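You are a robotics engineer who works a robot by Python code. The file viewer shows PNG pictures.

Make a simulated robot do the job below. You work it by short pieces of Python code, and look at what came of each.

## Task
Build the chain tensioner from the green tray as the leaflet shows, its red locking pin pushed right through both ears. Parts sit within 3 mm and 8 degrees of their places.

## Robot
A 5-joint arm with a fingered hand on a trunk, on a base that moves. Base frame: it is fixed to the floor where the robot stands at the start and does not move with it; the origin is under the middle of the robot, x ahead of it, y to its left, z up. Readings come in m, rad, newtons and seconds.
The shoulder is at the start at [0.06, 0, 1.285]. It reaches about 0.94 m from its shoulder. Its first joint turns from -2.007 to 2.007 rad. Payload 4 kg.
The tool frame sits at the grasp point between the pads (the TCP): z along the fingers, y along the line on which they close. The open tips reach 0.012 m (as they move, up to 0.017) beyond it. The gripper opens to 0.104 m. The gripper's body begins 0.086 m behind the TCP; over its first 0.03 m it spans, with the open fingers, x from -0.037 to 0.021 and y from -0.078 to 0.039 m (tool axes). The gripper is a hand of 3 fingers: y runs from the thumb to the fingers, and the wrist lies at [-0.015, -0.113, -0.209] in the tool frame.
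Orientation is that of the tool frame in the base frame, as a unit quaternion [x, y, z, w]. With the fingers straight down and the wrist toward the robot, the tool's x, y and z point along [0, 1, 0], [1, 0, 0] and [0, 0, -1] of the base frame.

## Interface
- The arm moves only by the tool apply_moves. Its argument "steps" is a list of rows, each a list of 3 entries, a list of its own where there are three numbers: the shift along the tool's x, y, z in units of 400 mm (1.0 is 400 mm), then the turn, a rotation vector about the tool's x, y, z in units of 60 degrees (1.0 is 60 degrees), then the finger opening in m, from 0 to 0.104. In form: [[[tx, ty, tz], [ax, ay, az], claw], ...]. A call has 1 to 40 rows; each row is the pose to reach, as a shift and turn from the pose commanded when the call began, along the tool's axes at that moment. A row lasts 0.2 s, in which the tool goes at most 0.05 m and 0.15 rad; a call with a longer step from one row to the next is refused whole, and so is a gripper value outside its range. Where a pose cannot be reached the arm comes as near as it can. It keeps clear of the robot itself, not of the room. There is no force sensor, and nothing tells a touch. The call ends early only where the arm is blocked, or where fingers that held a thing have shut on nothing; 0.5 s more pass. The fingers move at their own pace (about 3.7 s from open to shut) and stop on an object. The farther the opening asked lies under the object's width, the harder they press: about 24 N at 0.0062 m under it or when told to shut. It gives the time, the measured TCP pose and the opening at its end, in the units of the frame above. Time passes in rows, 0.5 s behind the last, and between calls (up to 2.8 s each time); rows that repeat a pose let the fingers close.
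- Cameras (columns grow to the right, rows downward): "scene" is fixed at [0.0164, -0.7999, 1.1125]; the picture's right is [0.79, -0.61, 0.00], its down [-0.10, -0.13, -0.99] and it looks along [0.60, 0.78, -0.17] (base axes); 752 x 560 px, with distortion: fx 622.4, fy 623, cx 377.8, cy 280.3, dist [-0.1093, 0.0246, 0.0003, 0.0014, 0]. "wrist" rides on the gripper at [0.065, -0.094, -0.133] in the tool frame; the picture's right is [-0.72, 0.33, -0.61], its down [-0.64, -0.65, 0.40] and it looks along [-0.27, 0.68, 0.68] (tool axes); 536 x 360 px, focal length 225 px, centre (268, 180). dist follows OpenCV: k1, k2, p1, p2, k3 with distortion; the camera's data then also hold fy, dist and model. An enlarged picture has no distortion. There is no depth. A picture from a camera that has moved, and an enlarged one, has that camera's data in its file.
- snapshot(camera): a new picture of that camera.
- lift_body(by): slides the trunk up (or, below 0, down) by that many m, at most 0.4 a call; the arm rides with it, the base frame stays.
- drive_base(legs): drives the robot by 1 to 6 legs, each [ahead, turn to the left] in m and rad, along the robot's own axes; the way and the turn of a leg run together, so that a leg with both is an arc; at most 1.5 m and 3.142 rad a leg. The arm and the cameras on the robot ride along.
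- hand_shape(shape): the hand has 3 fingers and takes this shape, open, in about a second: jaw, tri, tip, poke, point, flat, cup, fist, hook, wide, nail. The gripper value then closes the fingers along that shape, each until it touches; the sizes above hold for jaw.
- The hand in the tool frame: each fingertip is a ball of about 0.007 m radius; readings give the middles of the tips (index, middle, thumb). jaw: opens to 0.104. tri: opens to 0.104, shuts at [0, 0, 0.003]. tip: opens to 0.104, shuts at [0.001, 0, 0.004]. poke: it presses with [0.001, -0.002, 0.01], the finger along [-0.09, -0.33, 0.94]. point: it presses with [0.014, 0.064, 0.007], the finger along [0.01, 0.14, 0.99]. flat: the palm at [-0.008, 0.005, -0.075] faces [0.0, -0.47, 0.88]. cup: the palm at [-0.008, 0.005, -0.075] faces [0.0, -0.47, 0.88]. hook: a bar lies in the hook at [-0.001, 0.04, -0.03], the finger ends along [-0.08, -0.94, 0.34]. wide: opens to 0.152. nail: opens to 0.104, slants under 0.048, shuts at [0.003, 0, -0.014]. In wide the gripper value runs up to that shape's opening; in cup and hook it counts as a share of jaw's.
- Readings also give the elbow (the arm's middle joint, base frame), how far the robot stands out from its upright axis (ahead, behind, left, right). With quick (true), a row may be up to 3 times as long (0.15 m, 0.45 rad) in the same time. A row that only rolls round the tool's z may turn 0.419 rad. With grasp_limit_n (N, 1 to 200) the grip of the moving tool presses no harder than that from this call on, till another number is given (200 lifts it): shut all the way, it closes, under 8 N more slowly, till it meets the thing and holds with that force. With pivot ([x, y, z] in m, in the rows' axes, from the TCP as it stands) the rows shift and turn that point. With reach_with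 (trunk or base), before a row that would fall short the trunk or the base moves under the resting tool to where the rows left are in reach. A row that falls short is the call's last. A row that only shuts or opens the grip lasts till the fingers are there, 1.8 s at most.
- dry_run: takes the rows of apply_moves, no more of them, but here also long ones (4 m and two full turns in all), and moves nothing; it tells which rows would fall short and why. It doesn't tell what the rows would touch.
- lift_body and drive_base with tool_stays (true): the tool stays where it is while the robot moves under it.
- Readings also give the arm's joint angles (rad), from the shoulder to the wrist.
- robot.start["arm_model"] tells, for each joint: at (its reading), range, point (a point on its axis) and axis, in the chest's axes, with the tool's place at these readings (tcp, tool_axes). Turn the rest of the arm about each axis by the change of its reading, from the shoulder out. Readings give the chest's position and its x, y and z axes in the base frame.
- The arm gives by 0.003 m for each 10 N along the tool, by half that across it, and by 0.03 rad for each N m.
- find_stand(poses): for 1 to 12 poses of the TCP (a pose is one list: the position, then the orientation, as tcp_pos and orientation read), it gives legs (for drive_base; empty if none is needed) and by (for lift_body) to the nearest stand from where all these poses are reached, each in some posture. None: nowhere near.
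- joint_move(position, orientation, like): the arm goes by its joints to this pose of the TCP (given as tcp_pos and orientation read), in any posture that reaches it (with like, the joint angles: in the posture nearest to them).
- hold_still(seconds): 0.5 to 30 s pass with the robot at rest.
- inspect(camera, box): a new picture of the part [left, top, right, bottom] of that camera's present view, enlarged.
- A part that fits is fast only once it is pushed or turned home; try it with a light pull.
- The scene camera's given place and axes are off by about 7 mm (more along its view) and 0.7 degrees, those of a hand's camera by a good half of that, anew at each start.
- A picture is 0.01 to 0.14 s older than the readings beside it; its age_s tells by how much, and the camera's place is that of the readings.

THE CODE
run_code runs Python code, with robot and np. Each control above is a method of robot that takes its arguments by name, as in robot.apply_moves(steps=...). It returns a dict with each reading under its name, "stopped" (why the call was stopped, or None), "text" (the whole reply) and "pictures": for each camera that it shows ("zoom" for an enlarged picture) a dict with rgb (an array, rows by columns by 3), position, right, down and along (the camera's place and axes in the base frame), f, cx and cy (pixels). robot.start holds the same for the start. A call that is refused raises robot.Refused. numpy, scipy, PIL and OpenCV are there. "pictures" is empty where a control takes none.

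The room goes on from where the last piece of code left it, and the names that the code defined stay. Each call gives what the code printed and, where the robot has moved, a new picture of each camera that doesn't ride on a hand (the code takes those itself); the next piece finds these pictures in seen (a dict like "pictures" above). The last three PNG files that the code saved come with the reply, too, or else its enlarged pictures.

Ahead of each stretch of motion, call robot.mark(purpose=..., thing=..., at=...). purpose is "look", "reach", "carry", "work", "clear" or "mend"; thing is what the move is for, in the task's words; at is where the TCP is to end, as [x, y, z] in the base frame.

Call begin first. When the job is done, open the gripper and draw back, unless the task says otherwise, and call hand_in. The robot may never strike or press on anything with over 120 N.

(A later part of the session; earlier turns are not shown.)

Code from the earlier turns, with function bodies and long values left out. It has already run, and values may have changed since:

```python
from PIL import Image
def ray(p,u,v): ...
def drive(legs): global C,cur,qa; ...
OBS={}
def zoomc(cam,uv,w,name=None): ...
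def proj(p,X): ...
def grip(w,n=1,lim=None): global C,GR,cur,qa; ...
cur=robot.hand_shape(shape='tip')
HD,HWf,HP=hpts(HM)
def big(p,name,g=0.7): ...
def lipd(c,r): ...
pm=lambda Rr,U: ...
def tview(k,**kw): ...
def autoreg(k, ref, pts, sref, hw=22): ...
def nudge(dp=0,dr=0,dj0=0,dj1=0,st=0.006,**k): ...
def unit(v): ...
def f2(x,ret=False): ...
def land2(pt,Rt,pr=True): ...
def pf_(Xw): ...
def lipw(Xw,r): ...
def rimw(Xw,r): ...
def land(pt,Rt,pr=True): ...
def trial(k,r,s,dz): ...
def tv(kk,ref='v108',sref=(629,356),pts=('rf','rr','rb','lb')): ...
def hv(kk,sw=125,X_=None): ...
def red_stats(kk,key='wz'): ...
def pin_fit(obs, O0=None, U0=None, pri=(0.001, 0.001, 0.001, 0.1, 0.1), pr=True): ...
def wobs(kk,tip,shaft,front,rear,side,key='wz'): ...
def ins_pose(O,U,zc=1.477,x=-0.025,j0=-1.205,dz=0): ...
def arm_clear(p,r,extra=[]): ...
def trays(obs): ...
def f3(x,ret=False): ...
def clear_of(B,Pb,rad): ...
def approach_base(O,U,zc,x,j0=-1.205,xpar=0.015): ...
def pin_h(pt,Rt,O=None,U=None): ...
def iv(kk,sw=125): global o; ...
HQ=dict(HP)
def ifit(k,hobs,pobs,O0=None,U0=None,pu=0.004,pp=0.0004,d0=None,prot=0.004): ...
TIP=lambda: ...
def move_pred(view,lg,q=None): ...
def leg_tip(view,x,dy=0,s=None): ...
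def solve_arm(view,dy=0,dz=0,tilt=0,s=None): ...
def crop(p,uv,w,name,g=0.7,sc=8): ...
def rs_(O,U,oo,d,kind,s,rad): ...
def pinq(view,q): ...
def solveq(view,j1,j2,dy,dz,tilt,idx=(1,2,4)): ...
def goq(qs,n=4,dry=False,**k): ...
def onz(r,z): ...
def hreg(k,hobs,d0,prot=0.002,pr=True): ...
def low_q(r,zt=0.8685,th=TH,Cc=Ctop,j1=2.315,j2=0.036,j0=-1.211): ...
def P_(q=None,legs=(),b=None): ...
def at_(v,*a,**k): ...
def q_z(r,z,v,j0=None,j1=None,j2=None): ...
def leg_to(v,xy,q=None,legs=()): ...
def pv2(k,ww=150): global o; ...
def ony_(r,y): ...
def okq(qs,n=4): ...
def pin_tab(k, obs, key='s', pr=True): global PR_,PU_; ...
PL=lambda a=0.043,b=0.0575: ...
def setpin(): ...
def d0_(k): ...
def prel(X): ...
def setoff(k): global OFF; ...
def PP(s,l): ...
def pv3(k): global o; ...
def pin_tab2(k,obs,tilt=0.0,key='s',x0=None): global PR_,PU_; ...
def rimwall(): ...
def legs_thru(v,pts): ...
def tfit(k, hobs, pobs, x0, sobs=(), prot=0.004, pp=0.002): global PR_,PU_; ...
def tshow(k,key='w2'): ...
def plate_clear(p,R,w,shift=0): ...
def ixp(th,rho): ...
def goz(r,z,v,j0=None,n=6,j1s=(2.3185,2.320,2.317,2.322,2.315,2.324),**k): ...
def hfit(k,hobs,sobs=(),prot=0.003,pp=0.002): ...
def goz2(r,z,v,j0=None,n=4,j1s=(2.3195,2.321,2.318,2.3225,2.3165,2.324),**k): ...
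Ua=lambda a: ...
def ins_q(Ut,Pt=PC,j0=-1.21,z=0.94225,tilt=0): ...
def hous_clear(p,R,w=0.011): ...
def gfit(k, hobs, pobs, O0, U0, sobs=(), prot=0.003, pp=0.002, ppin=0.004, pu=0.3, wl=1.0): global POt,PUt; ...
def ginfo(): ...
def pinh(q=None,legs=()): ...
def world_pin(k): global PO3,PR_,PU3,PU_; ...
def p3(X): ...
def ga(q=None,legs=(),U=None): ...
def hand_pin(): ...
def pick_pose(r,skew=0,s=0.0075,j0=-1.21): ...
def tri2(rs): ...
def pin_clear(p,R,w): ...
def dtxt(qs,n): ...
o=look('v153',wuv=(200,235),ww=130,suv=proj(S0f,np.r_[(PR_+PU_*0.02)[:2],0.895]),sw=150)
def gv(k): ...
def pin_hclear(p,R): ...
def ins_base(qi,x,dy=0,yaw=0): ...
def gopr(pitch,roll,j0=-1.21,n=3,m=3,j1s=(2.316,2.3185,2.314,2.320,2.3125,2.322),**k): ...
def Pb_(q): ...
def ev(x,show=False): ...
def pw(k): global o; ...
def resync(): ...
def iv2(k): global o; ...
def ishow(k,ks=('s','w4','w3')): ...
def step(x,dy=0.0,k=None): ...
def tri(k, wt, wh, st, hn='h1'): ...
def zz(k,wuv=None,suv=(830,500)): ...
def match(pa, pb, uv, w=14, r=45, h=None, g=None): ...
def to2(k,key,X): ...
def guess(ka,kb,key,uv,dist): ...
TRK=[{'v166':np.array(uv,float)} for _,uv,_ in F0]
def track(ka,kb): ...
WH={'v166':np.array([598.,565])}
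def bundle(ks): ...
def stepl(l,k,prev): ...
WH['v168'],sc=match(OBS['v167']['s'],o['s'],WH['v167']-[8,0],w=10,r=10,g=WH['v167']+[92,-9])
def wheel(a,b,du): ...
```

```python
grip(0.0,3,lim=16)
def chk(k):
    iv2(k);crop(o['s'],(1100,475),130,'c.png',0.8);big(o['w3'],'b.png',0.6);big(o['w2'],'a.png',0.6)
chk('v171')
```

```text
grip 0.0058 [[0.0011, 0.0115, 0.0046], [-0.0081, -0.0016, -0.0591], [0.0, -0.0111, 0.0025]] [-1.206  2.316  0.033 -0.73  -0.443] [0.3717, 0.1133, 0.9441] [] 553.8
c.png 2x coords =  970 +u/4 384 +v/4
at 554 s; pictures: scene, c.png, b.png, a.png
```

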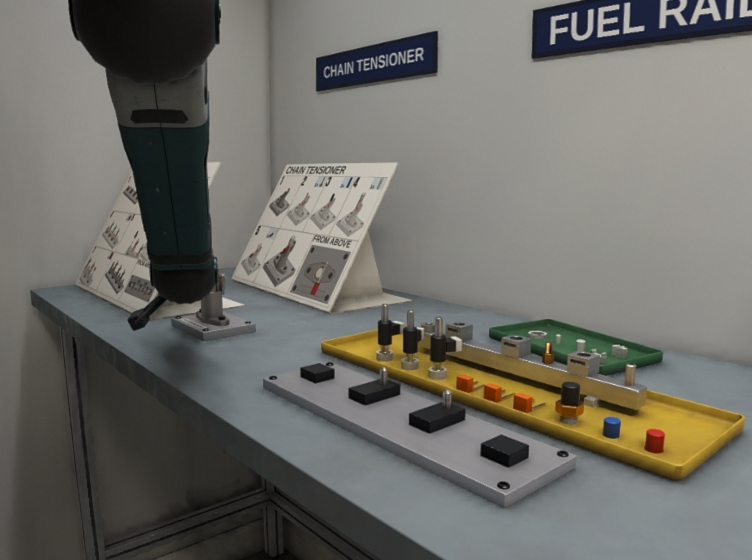

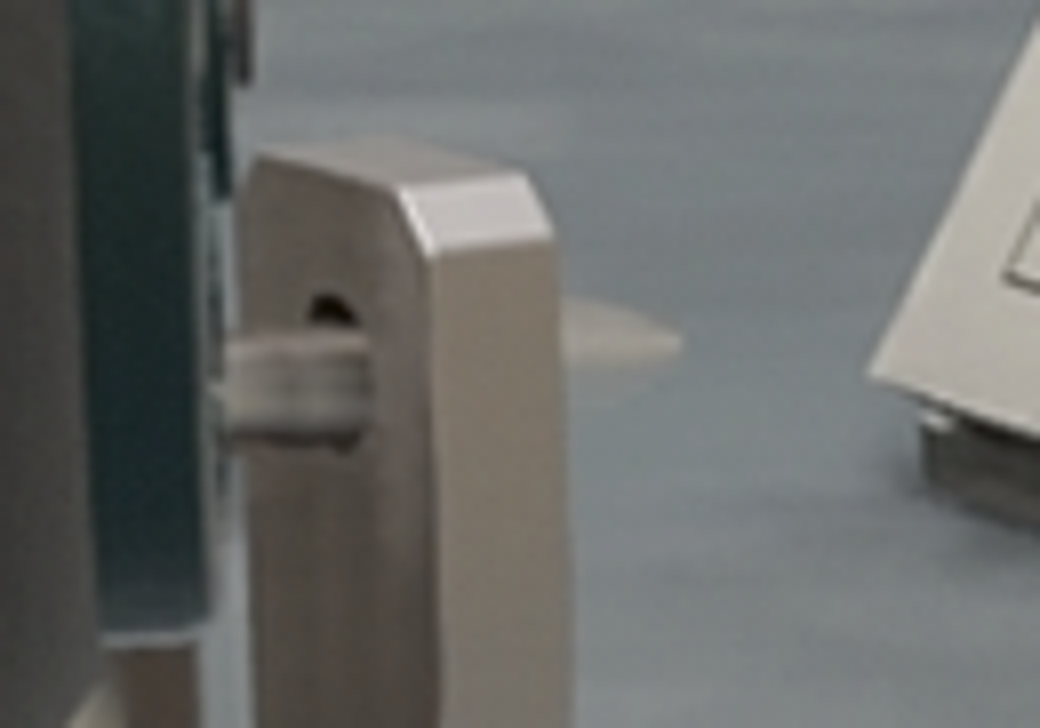

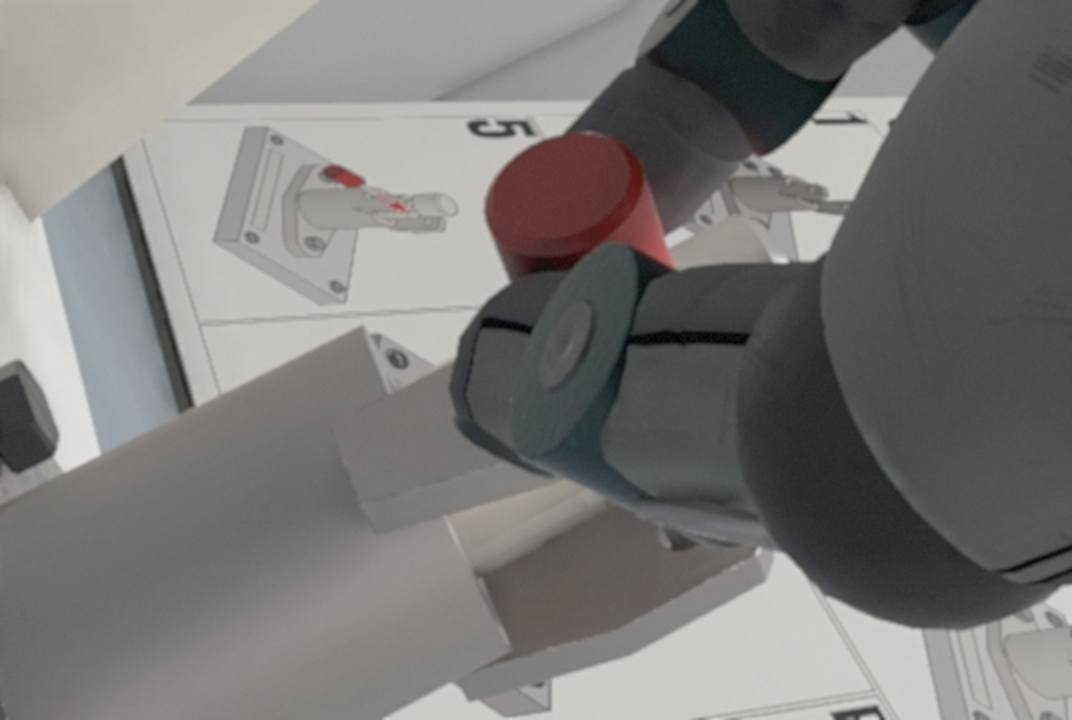

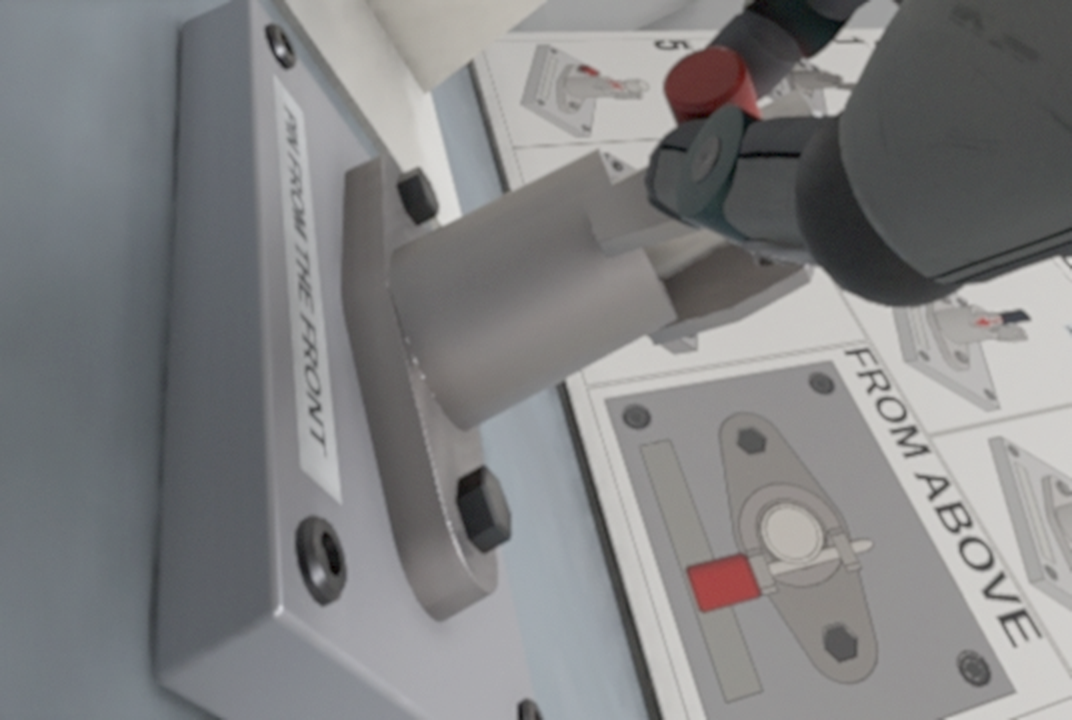

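```python
drive([[0.0038,0.0008]]);chk('v172')
```

```text
drive [0.0238, -0.5579, -0.041] [-1.206  2.32   0.03  -0.728 -0.443] [0.3724, 0.1136, 0.9439] [] dt 0.8
c.png 2x coords =  970 +u/4 384 +v/4
at 555 s; pictures: scene, c.png, b.png, a.png
```

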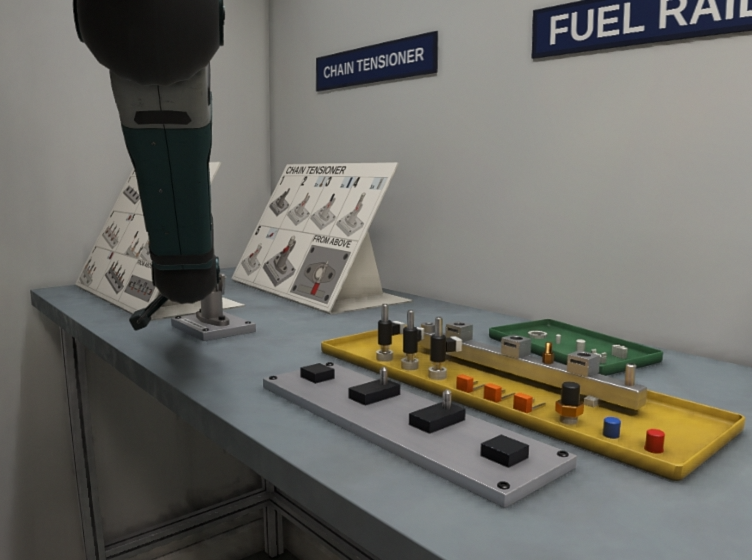

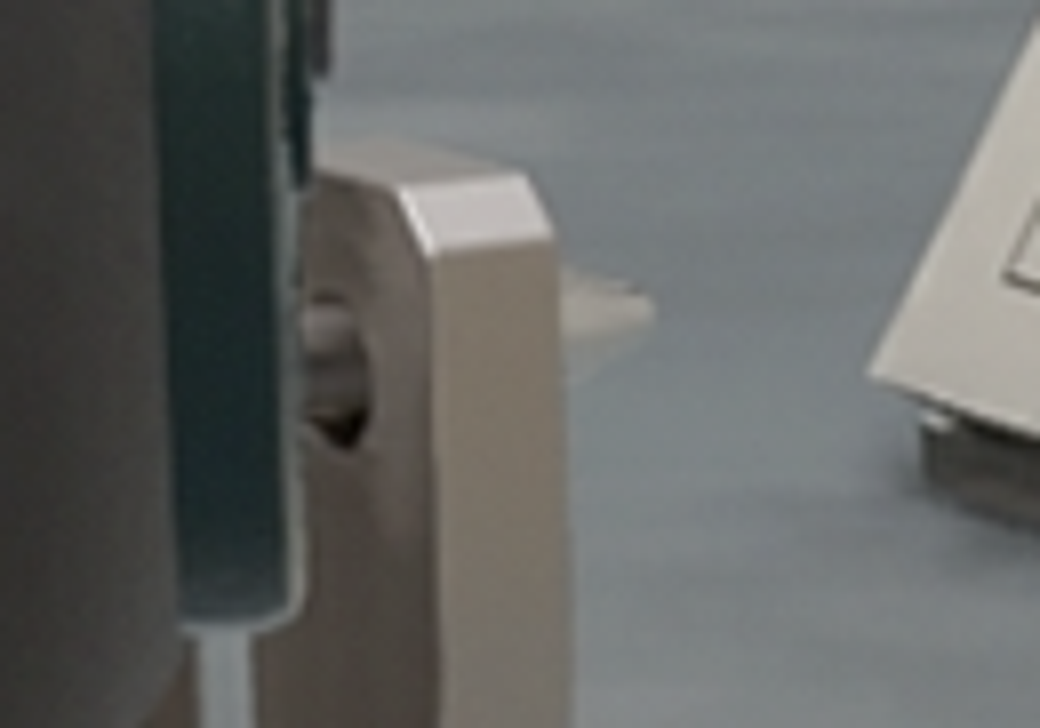

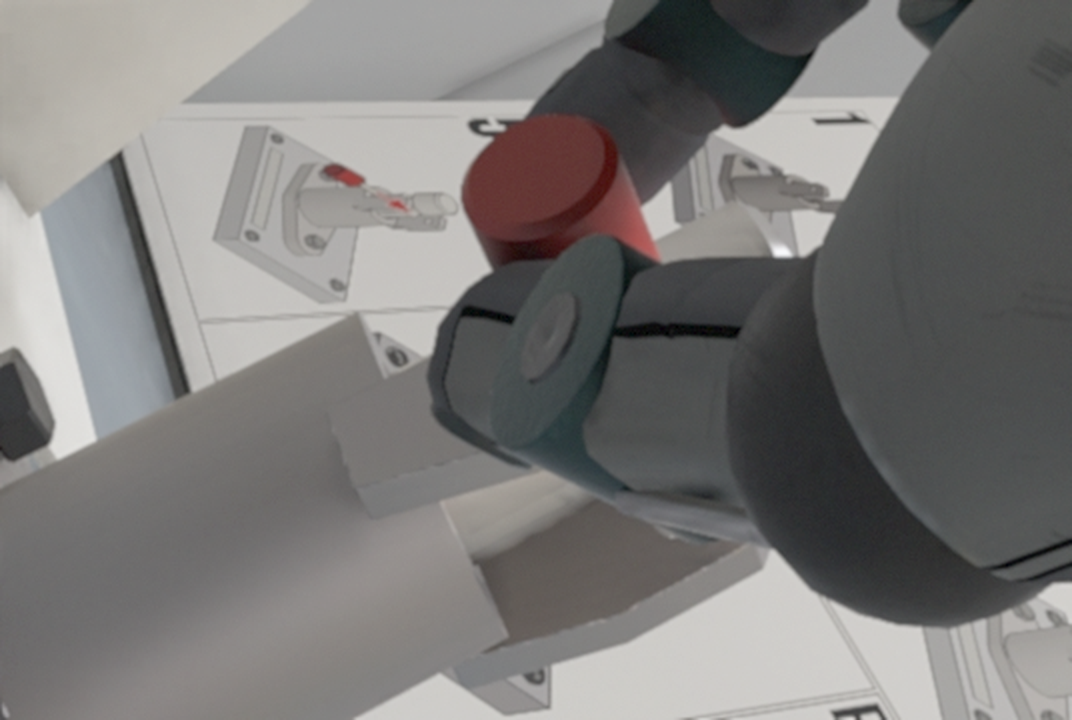

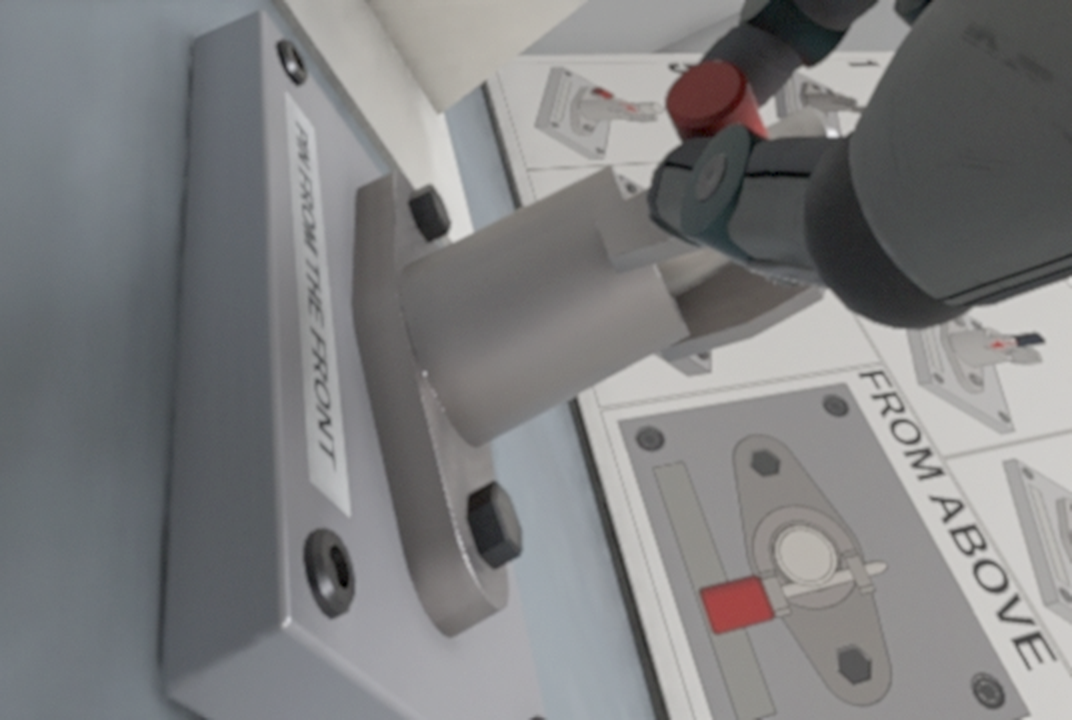

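```python
for x in (0.0169,0.022,0.024,0.0253):print(x,to2('v172','s',HWf(x,-0.00925,0.94225)).round(1))
print(to2('v172','s',HQ['h2']).round(1))
wp=robot.snapshot(camera='wrist')['pictures']['wrist'];r=ray(o['w2'],795/2,585/2);uv=proj(wp,r[0]+r[1]*0.5)
LZ=zoomc('wrist',uv,60);big(LZ,'a.png',0.8)
LZ2=zoomc('scene',(320,276),60);big(LZ2,'b.png',0.8)
LZ3=zoomc('scene',(268,256),70);big(LZ3,'c.png',0.8)
```

```text
0.0169 [1087.7  473. ]
0.022 [1122.2  469. ]
0.024 [1135.7  467.4]
0.0253 [1144.4  466.4]
[1055.3  476.9]
at 555 s; pictures: a.png, b.png, c.png
```

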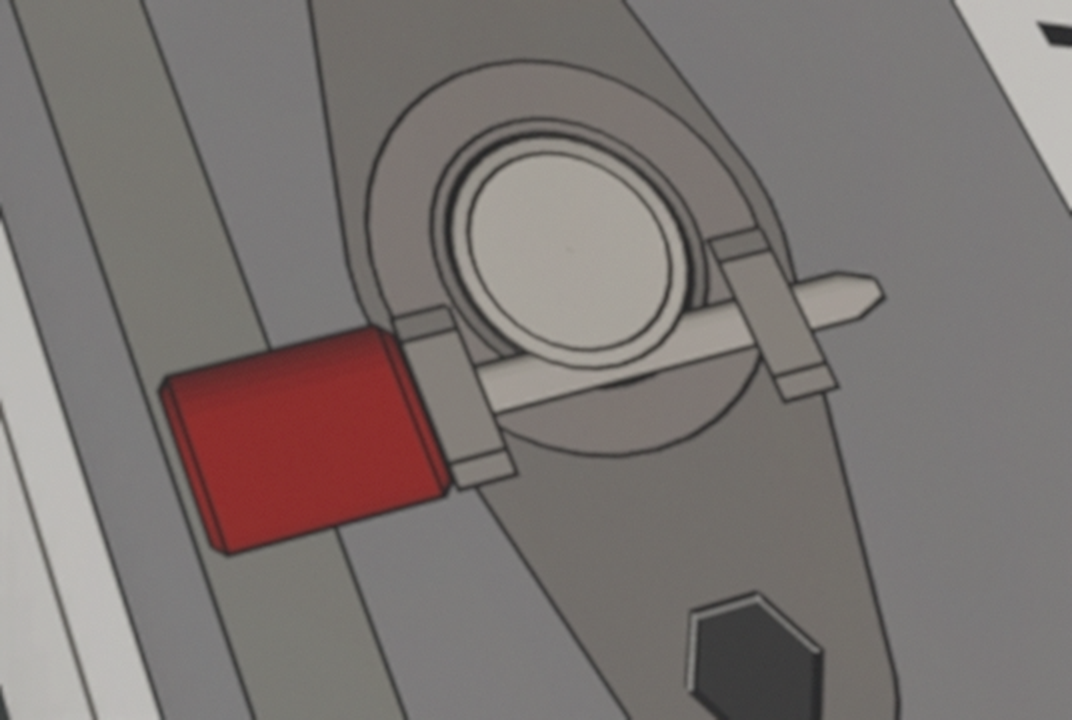

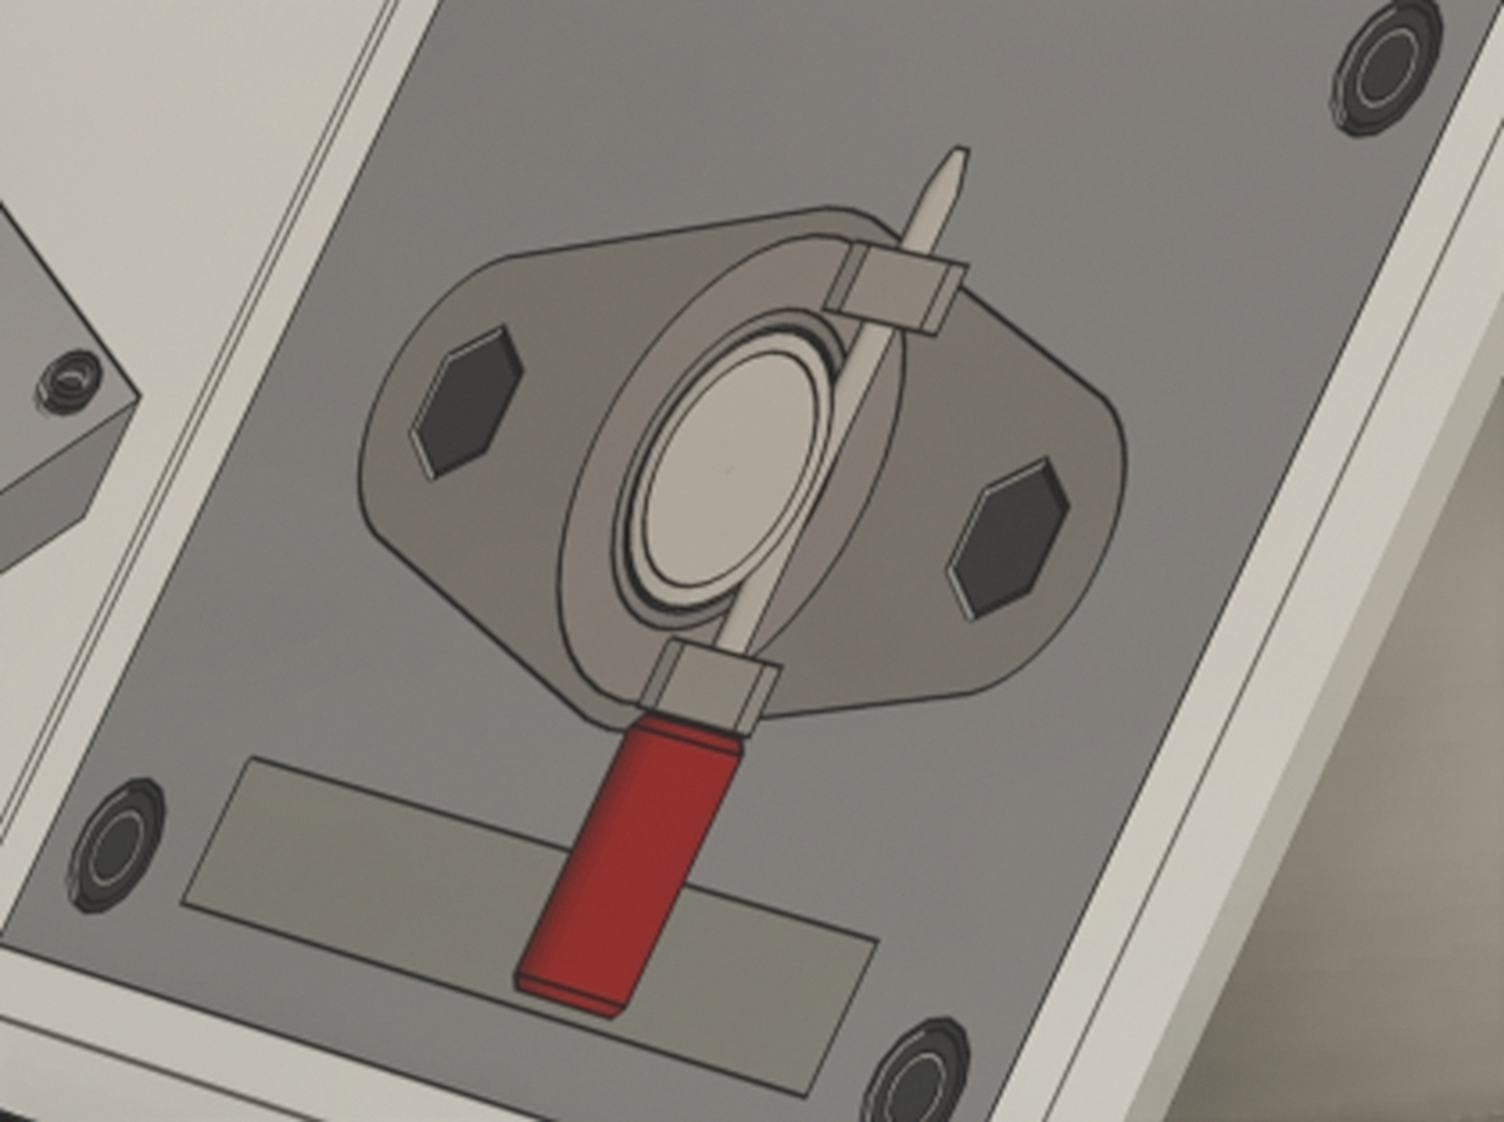

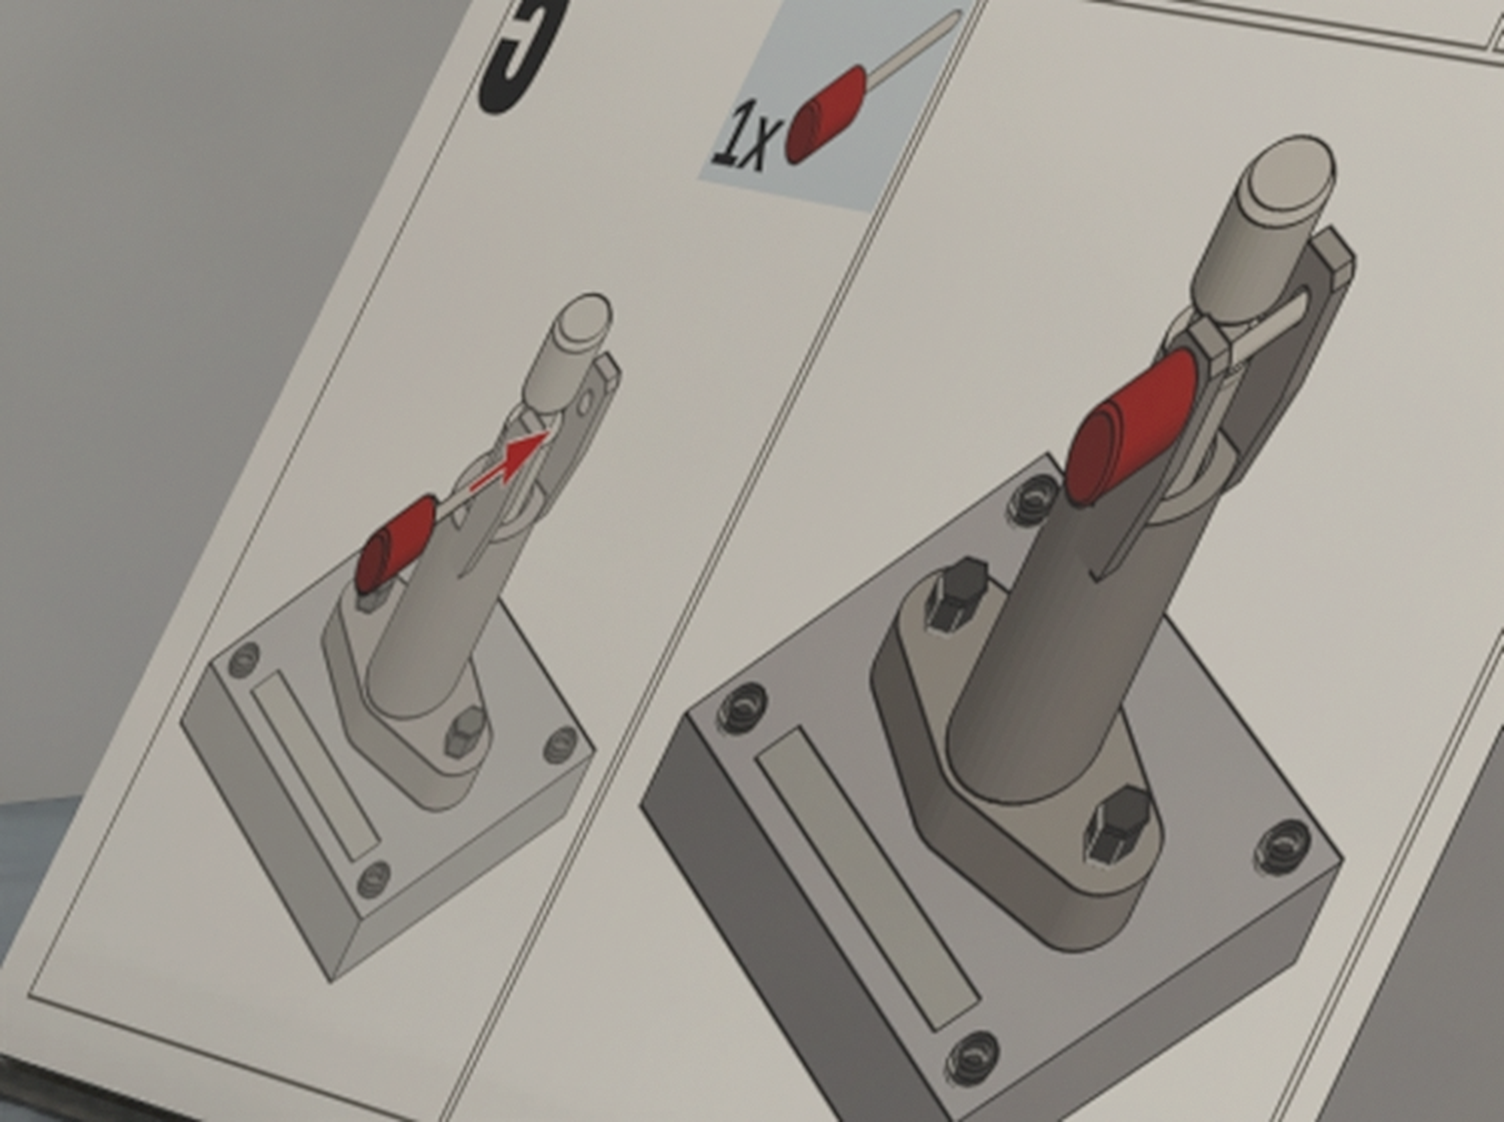

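```python
def tipimg(ks):
    im=Image.new('L',(1200,360*len(ks)))
    bg=np.mean([OBS[k]['s']['rgb'].astype(float)/OBS[k]['s']['rgb'][205:220,562:590].mean((0,1)) for k in ('v163','v164','v165','v166','v167')],0)
    for i,k in enumerate(ks):
        a=OBS[k]['s']['rgb'].astype(float);a/=a[205:220,562:590].mean((0,1));d=np.linalg.norm(a-bg,axis=2)[225:243,520:580]
        im.paste(Image.fromarray(np.clip(d*600,0,255).astype(np.uint8)).resize((1200,360),Image.BICUBIC),(0,360*i))
    im.save('a.png')
tipimg(['v170','v171','v172'])
```

```text
at 555 s; pictures: a.png
```

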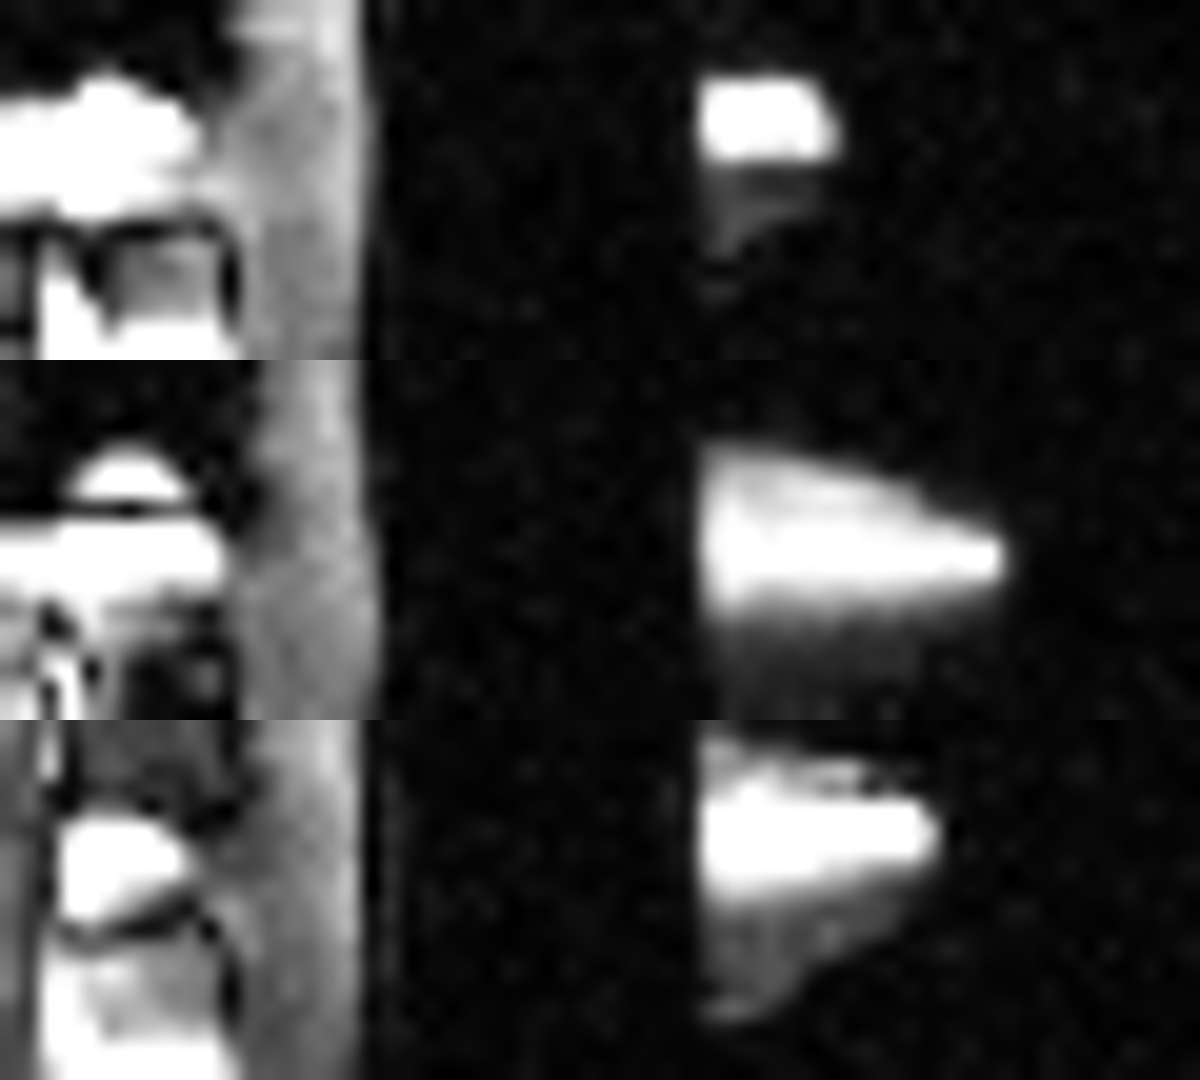

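```python
drive([[0.0048,0.0022]]);chk('v173');tipimg(['v171','v172','v173']);print(cur['gripper_width'],cur['fingertips'])
```

```text
drive [0.0275, -0.5608, -0.039] [-1.208  2.328  0.014 -0.723 -0.443] [0.3758, 0.1139, 0.945] [] dt 0.8
c.png 2x coords =  970 +u/4 384 +v/4
0.0068 [[0.0046, 0.011, 0.0046], [-0.0081, -0.0016, -0.0591], [0.003, -0.0111, 0.0028]]
at 555 s; pictures: scene, c.png, b.png, a.png
```

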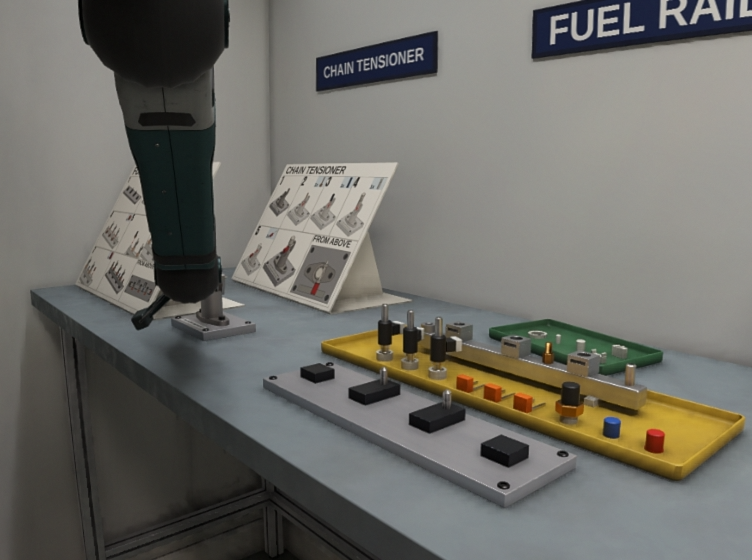

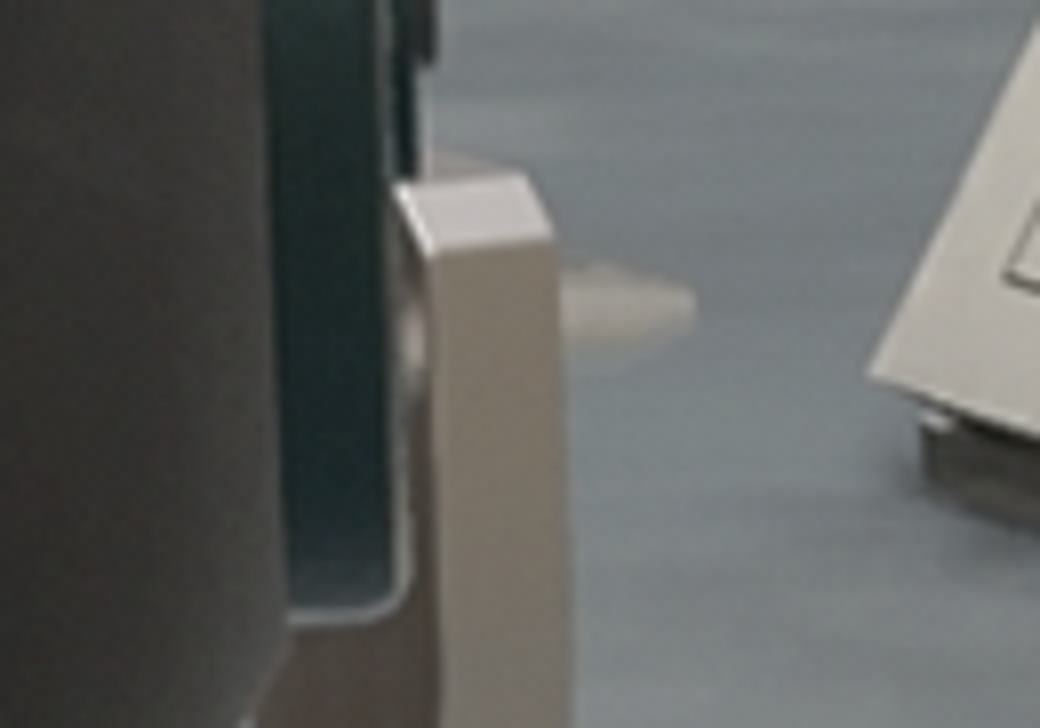

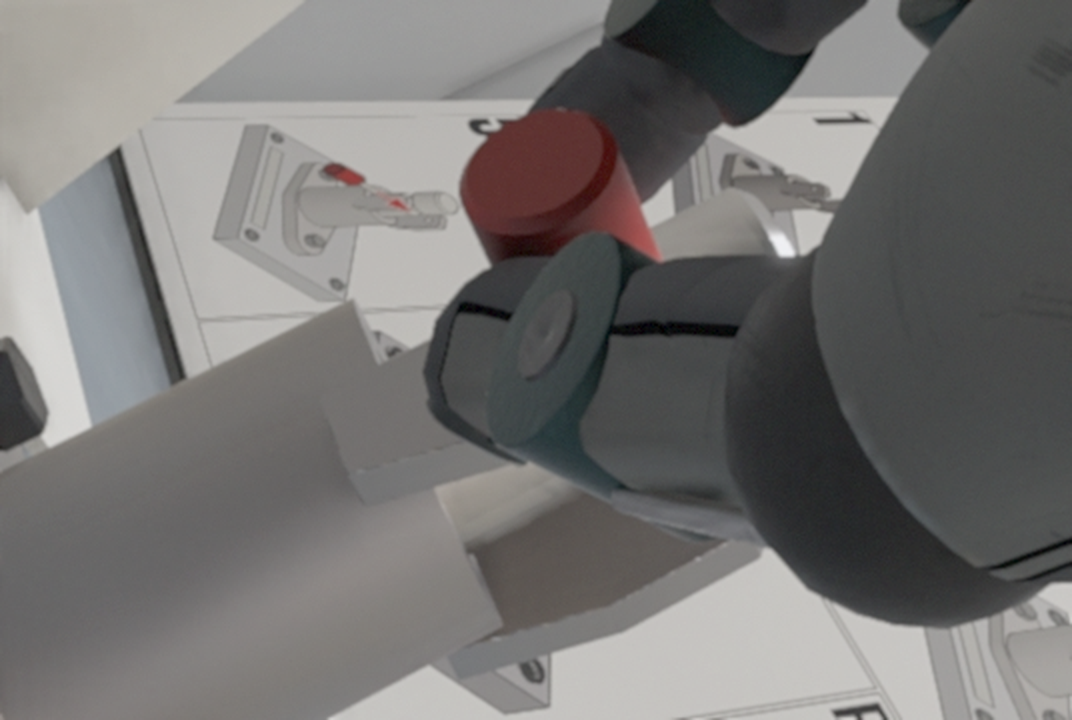

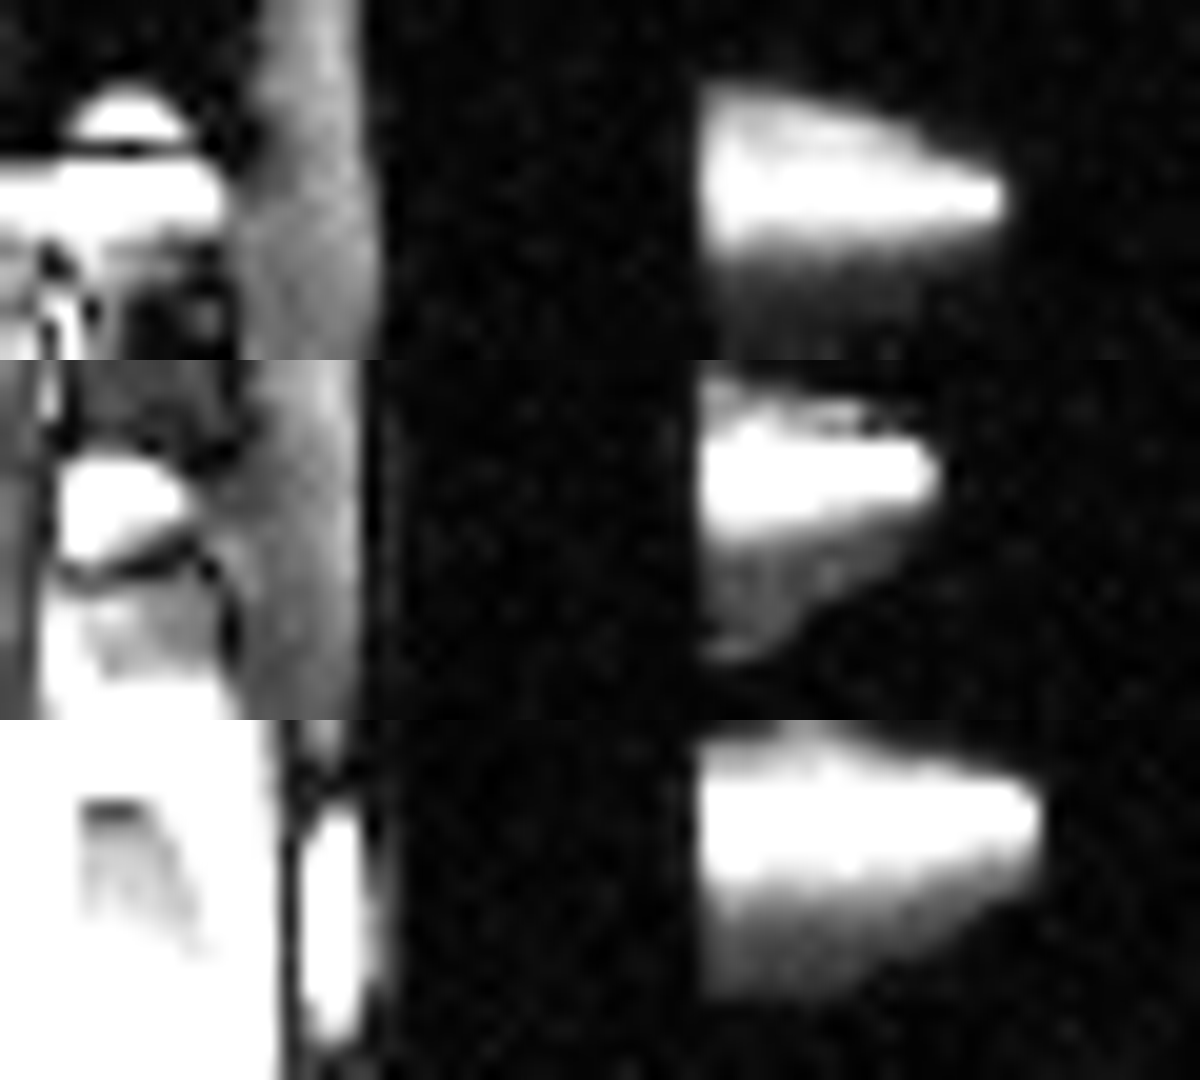

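```python
drive([[0.0032,0.0013]]);chk('v174');tipimg(['v172','v173','v174']);print(cur['gripper_width'],cur['fingertips'])
```

```text
drive [0.0326, -0.5615, -0.04] [-1.21   2.334  0.003 -0.719 -0.443] [0.3756, 0.1144, 0.945] [] dt 0.9
c.png 2x coords =  970 +u/4 384 +v/4
0.0068 [[0.0016, 0.0117, 0.0039], [-0.0081, -0.0016, -0.0591], [0.003, -0.0111, 0.0028]]
at 556 s; pictures: scene, c.png, b.png, a.png
```

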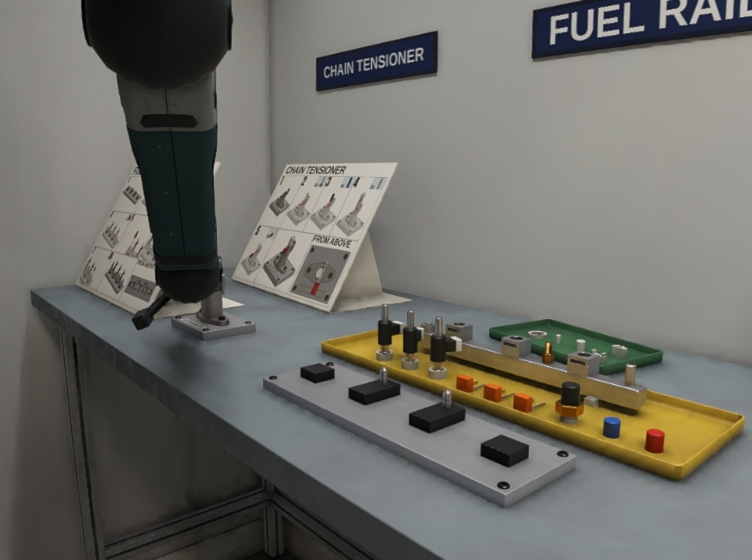

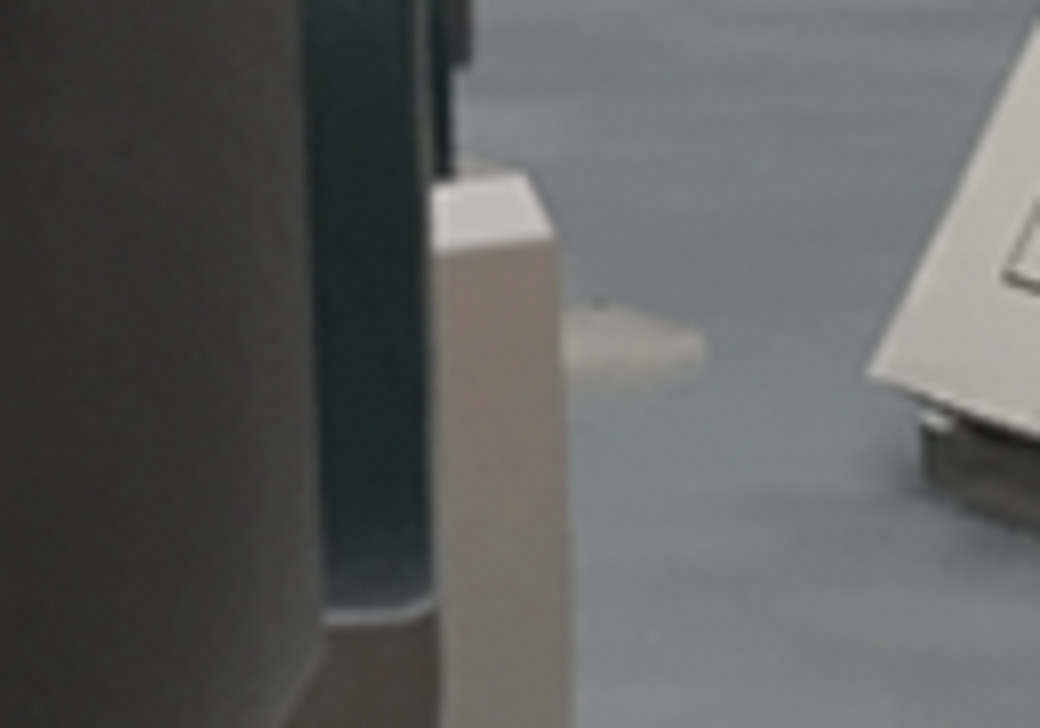

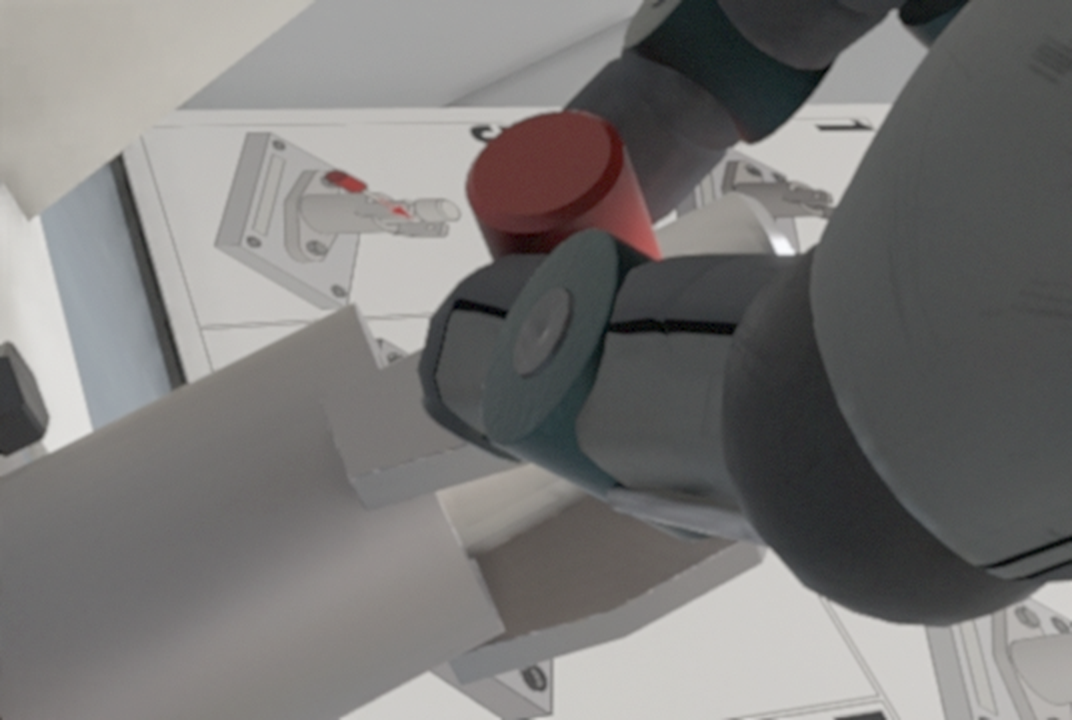

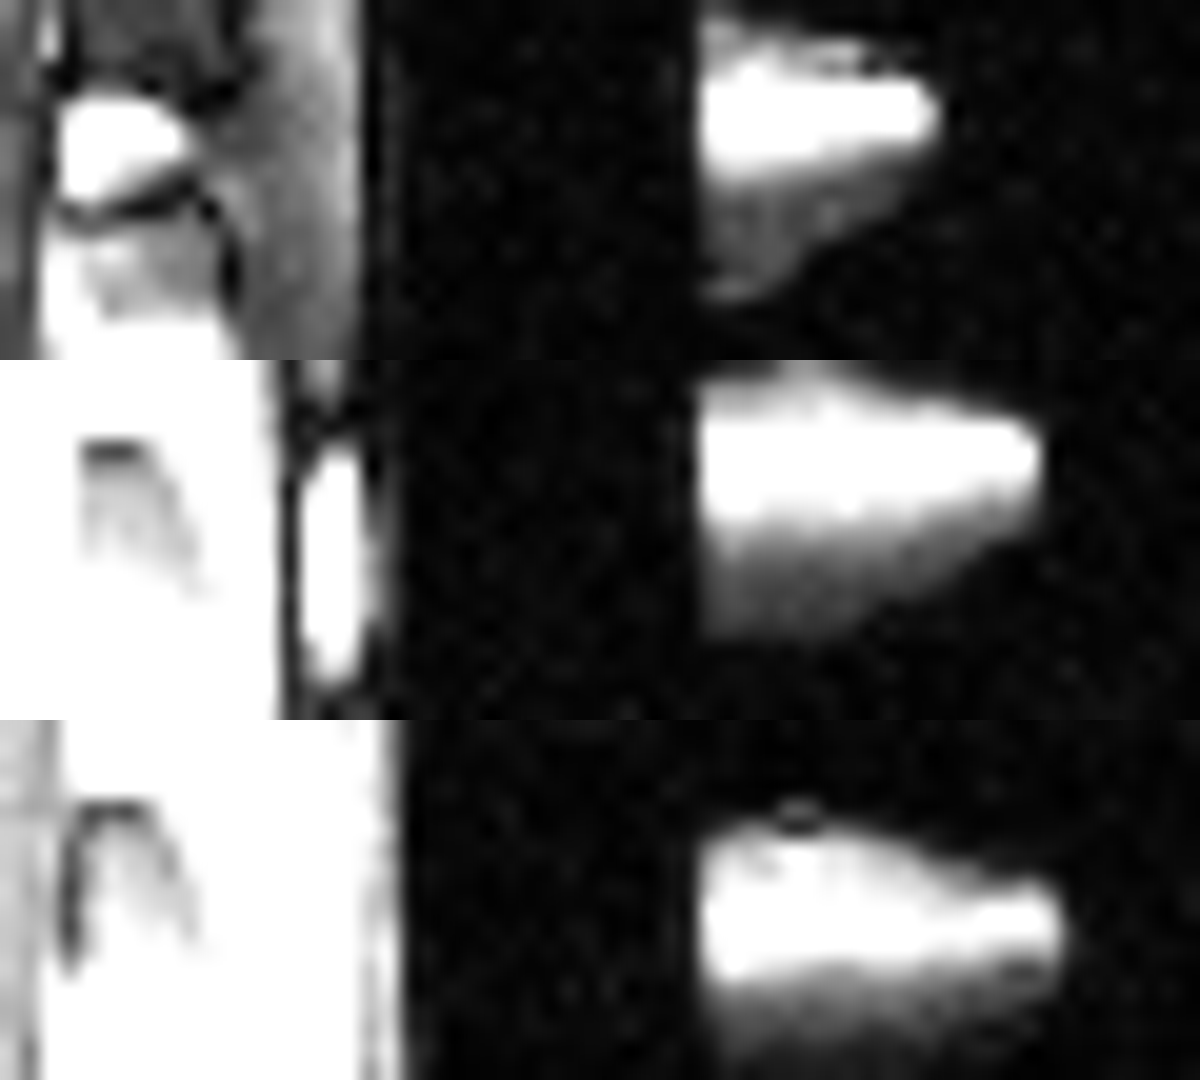

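```python
drive([[-0.0085,-0.0030]]);chk('v175');tipimg(['v173','v174','v175']);print(cur['gripper_width'],cur['fingertips'])
```

```text
drive [0.0327, -0.5615, -0.04] [-1.211  2.332  0.012 -0.73  -0.445] [0.376, 0.1139, 0.9452] ["stopped in leg 1: the robot was blocked (arm near the robot's body); the commanded pose is now the measured one"] dt 1.5
c.png 2x coords =  970 +u/4 384 +v/4
0.0075 [[0.005, 0.0108, 0.0039], [-0.0081, -0.0016, -0.0591], [0.003, -0.0111, 0.0028]]
at 558 s; pictures: scene, c.png, b.png, a.png
```

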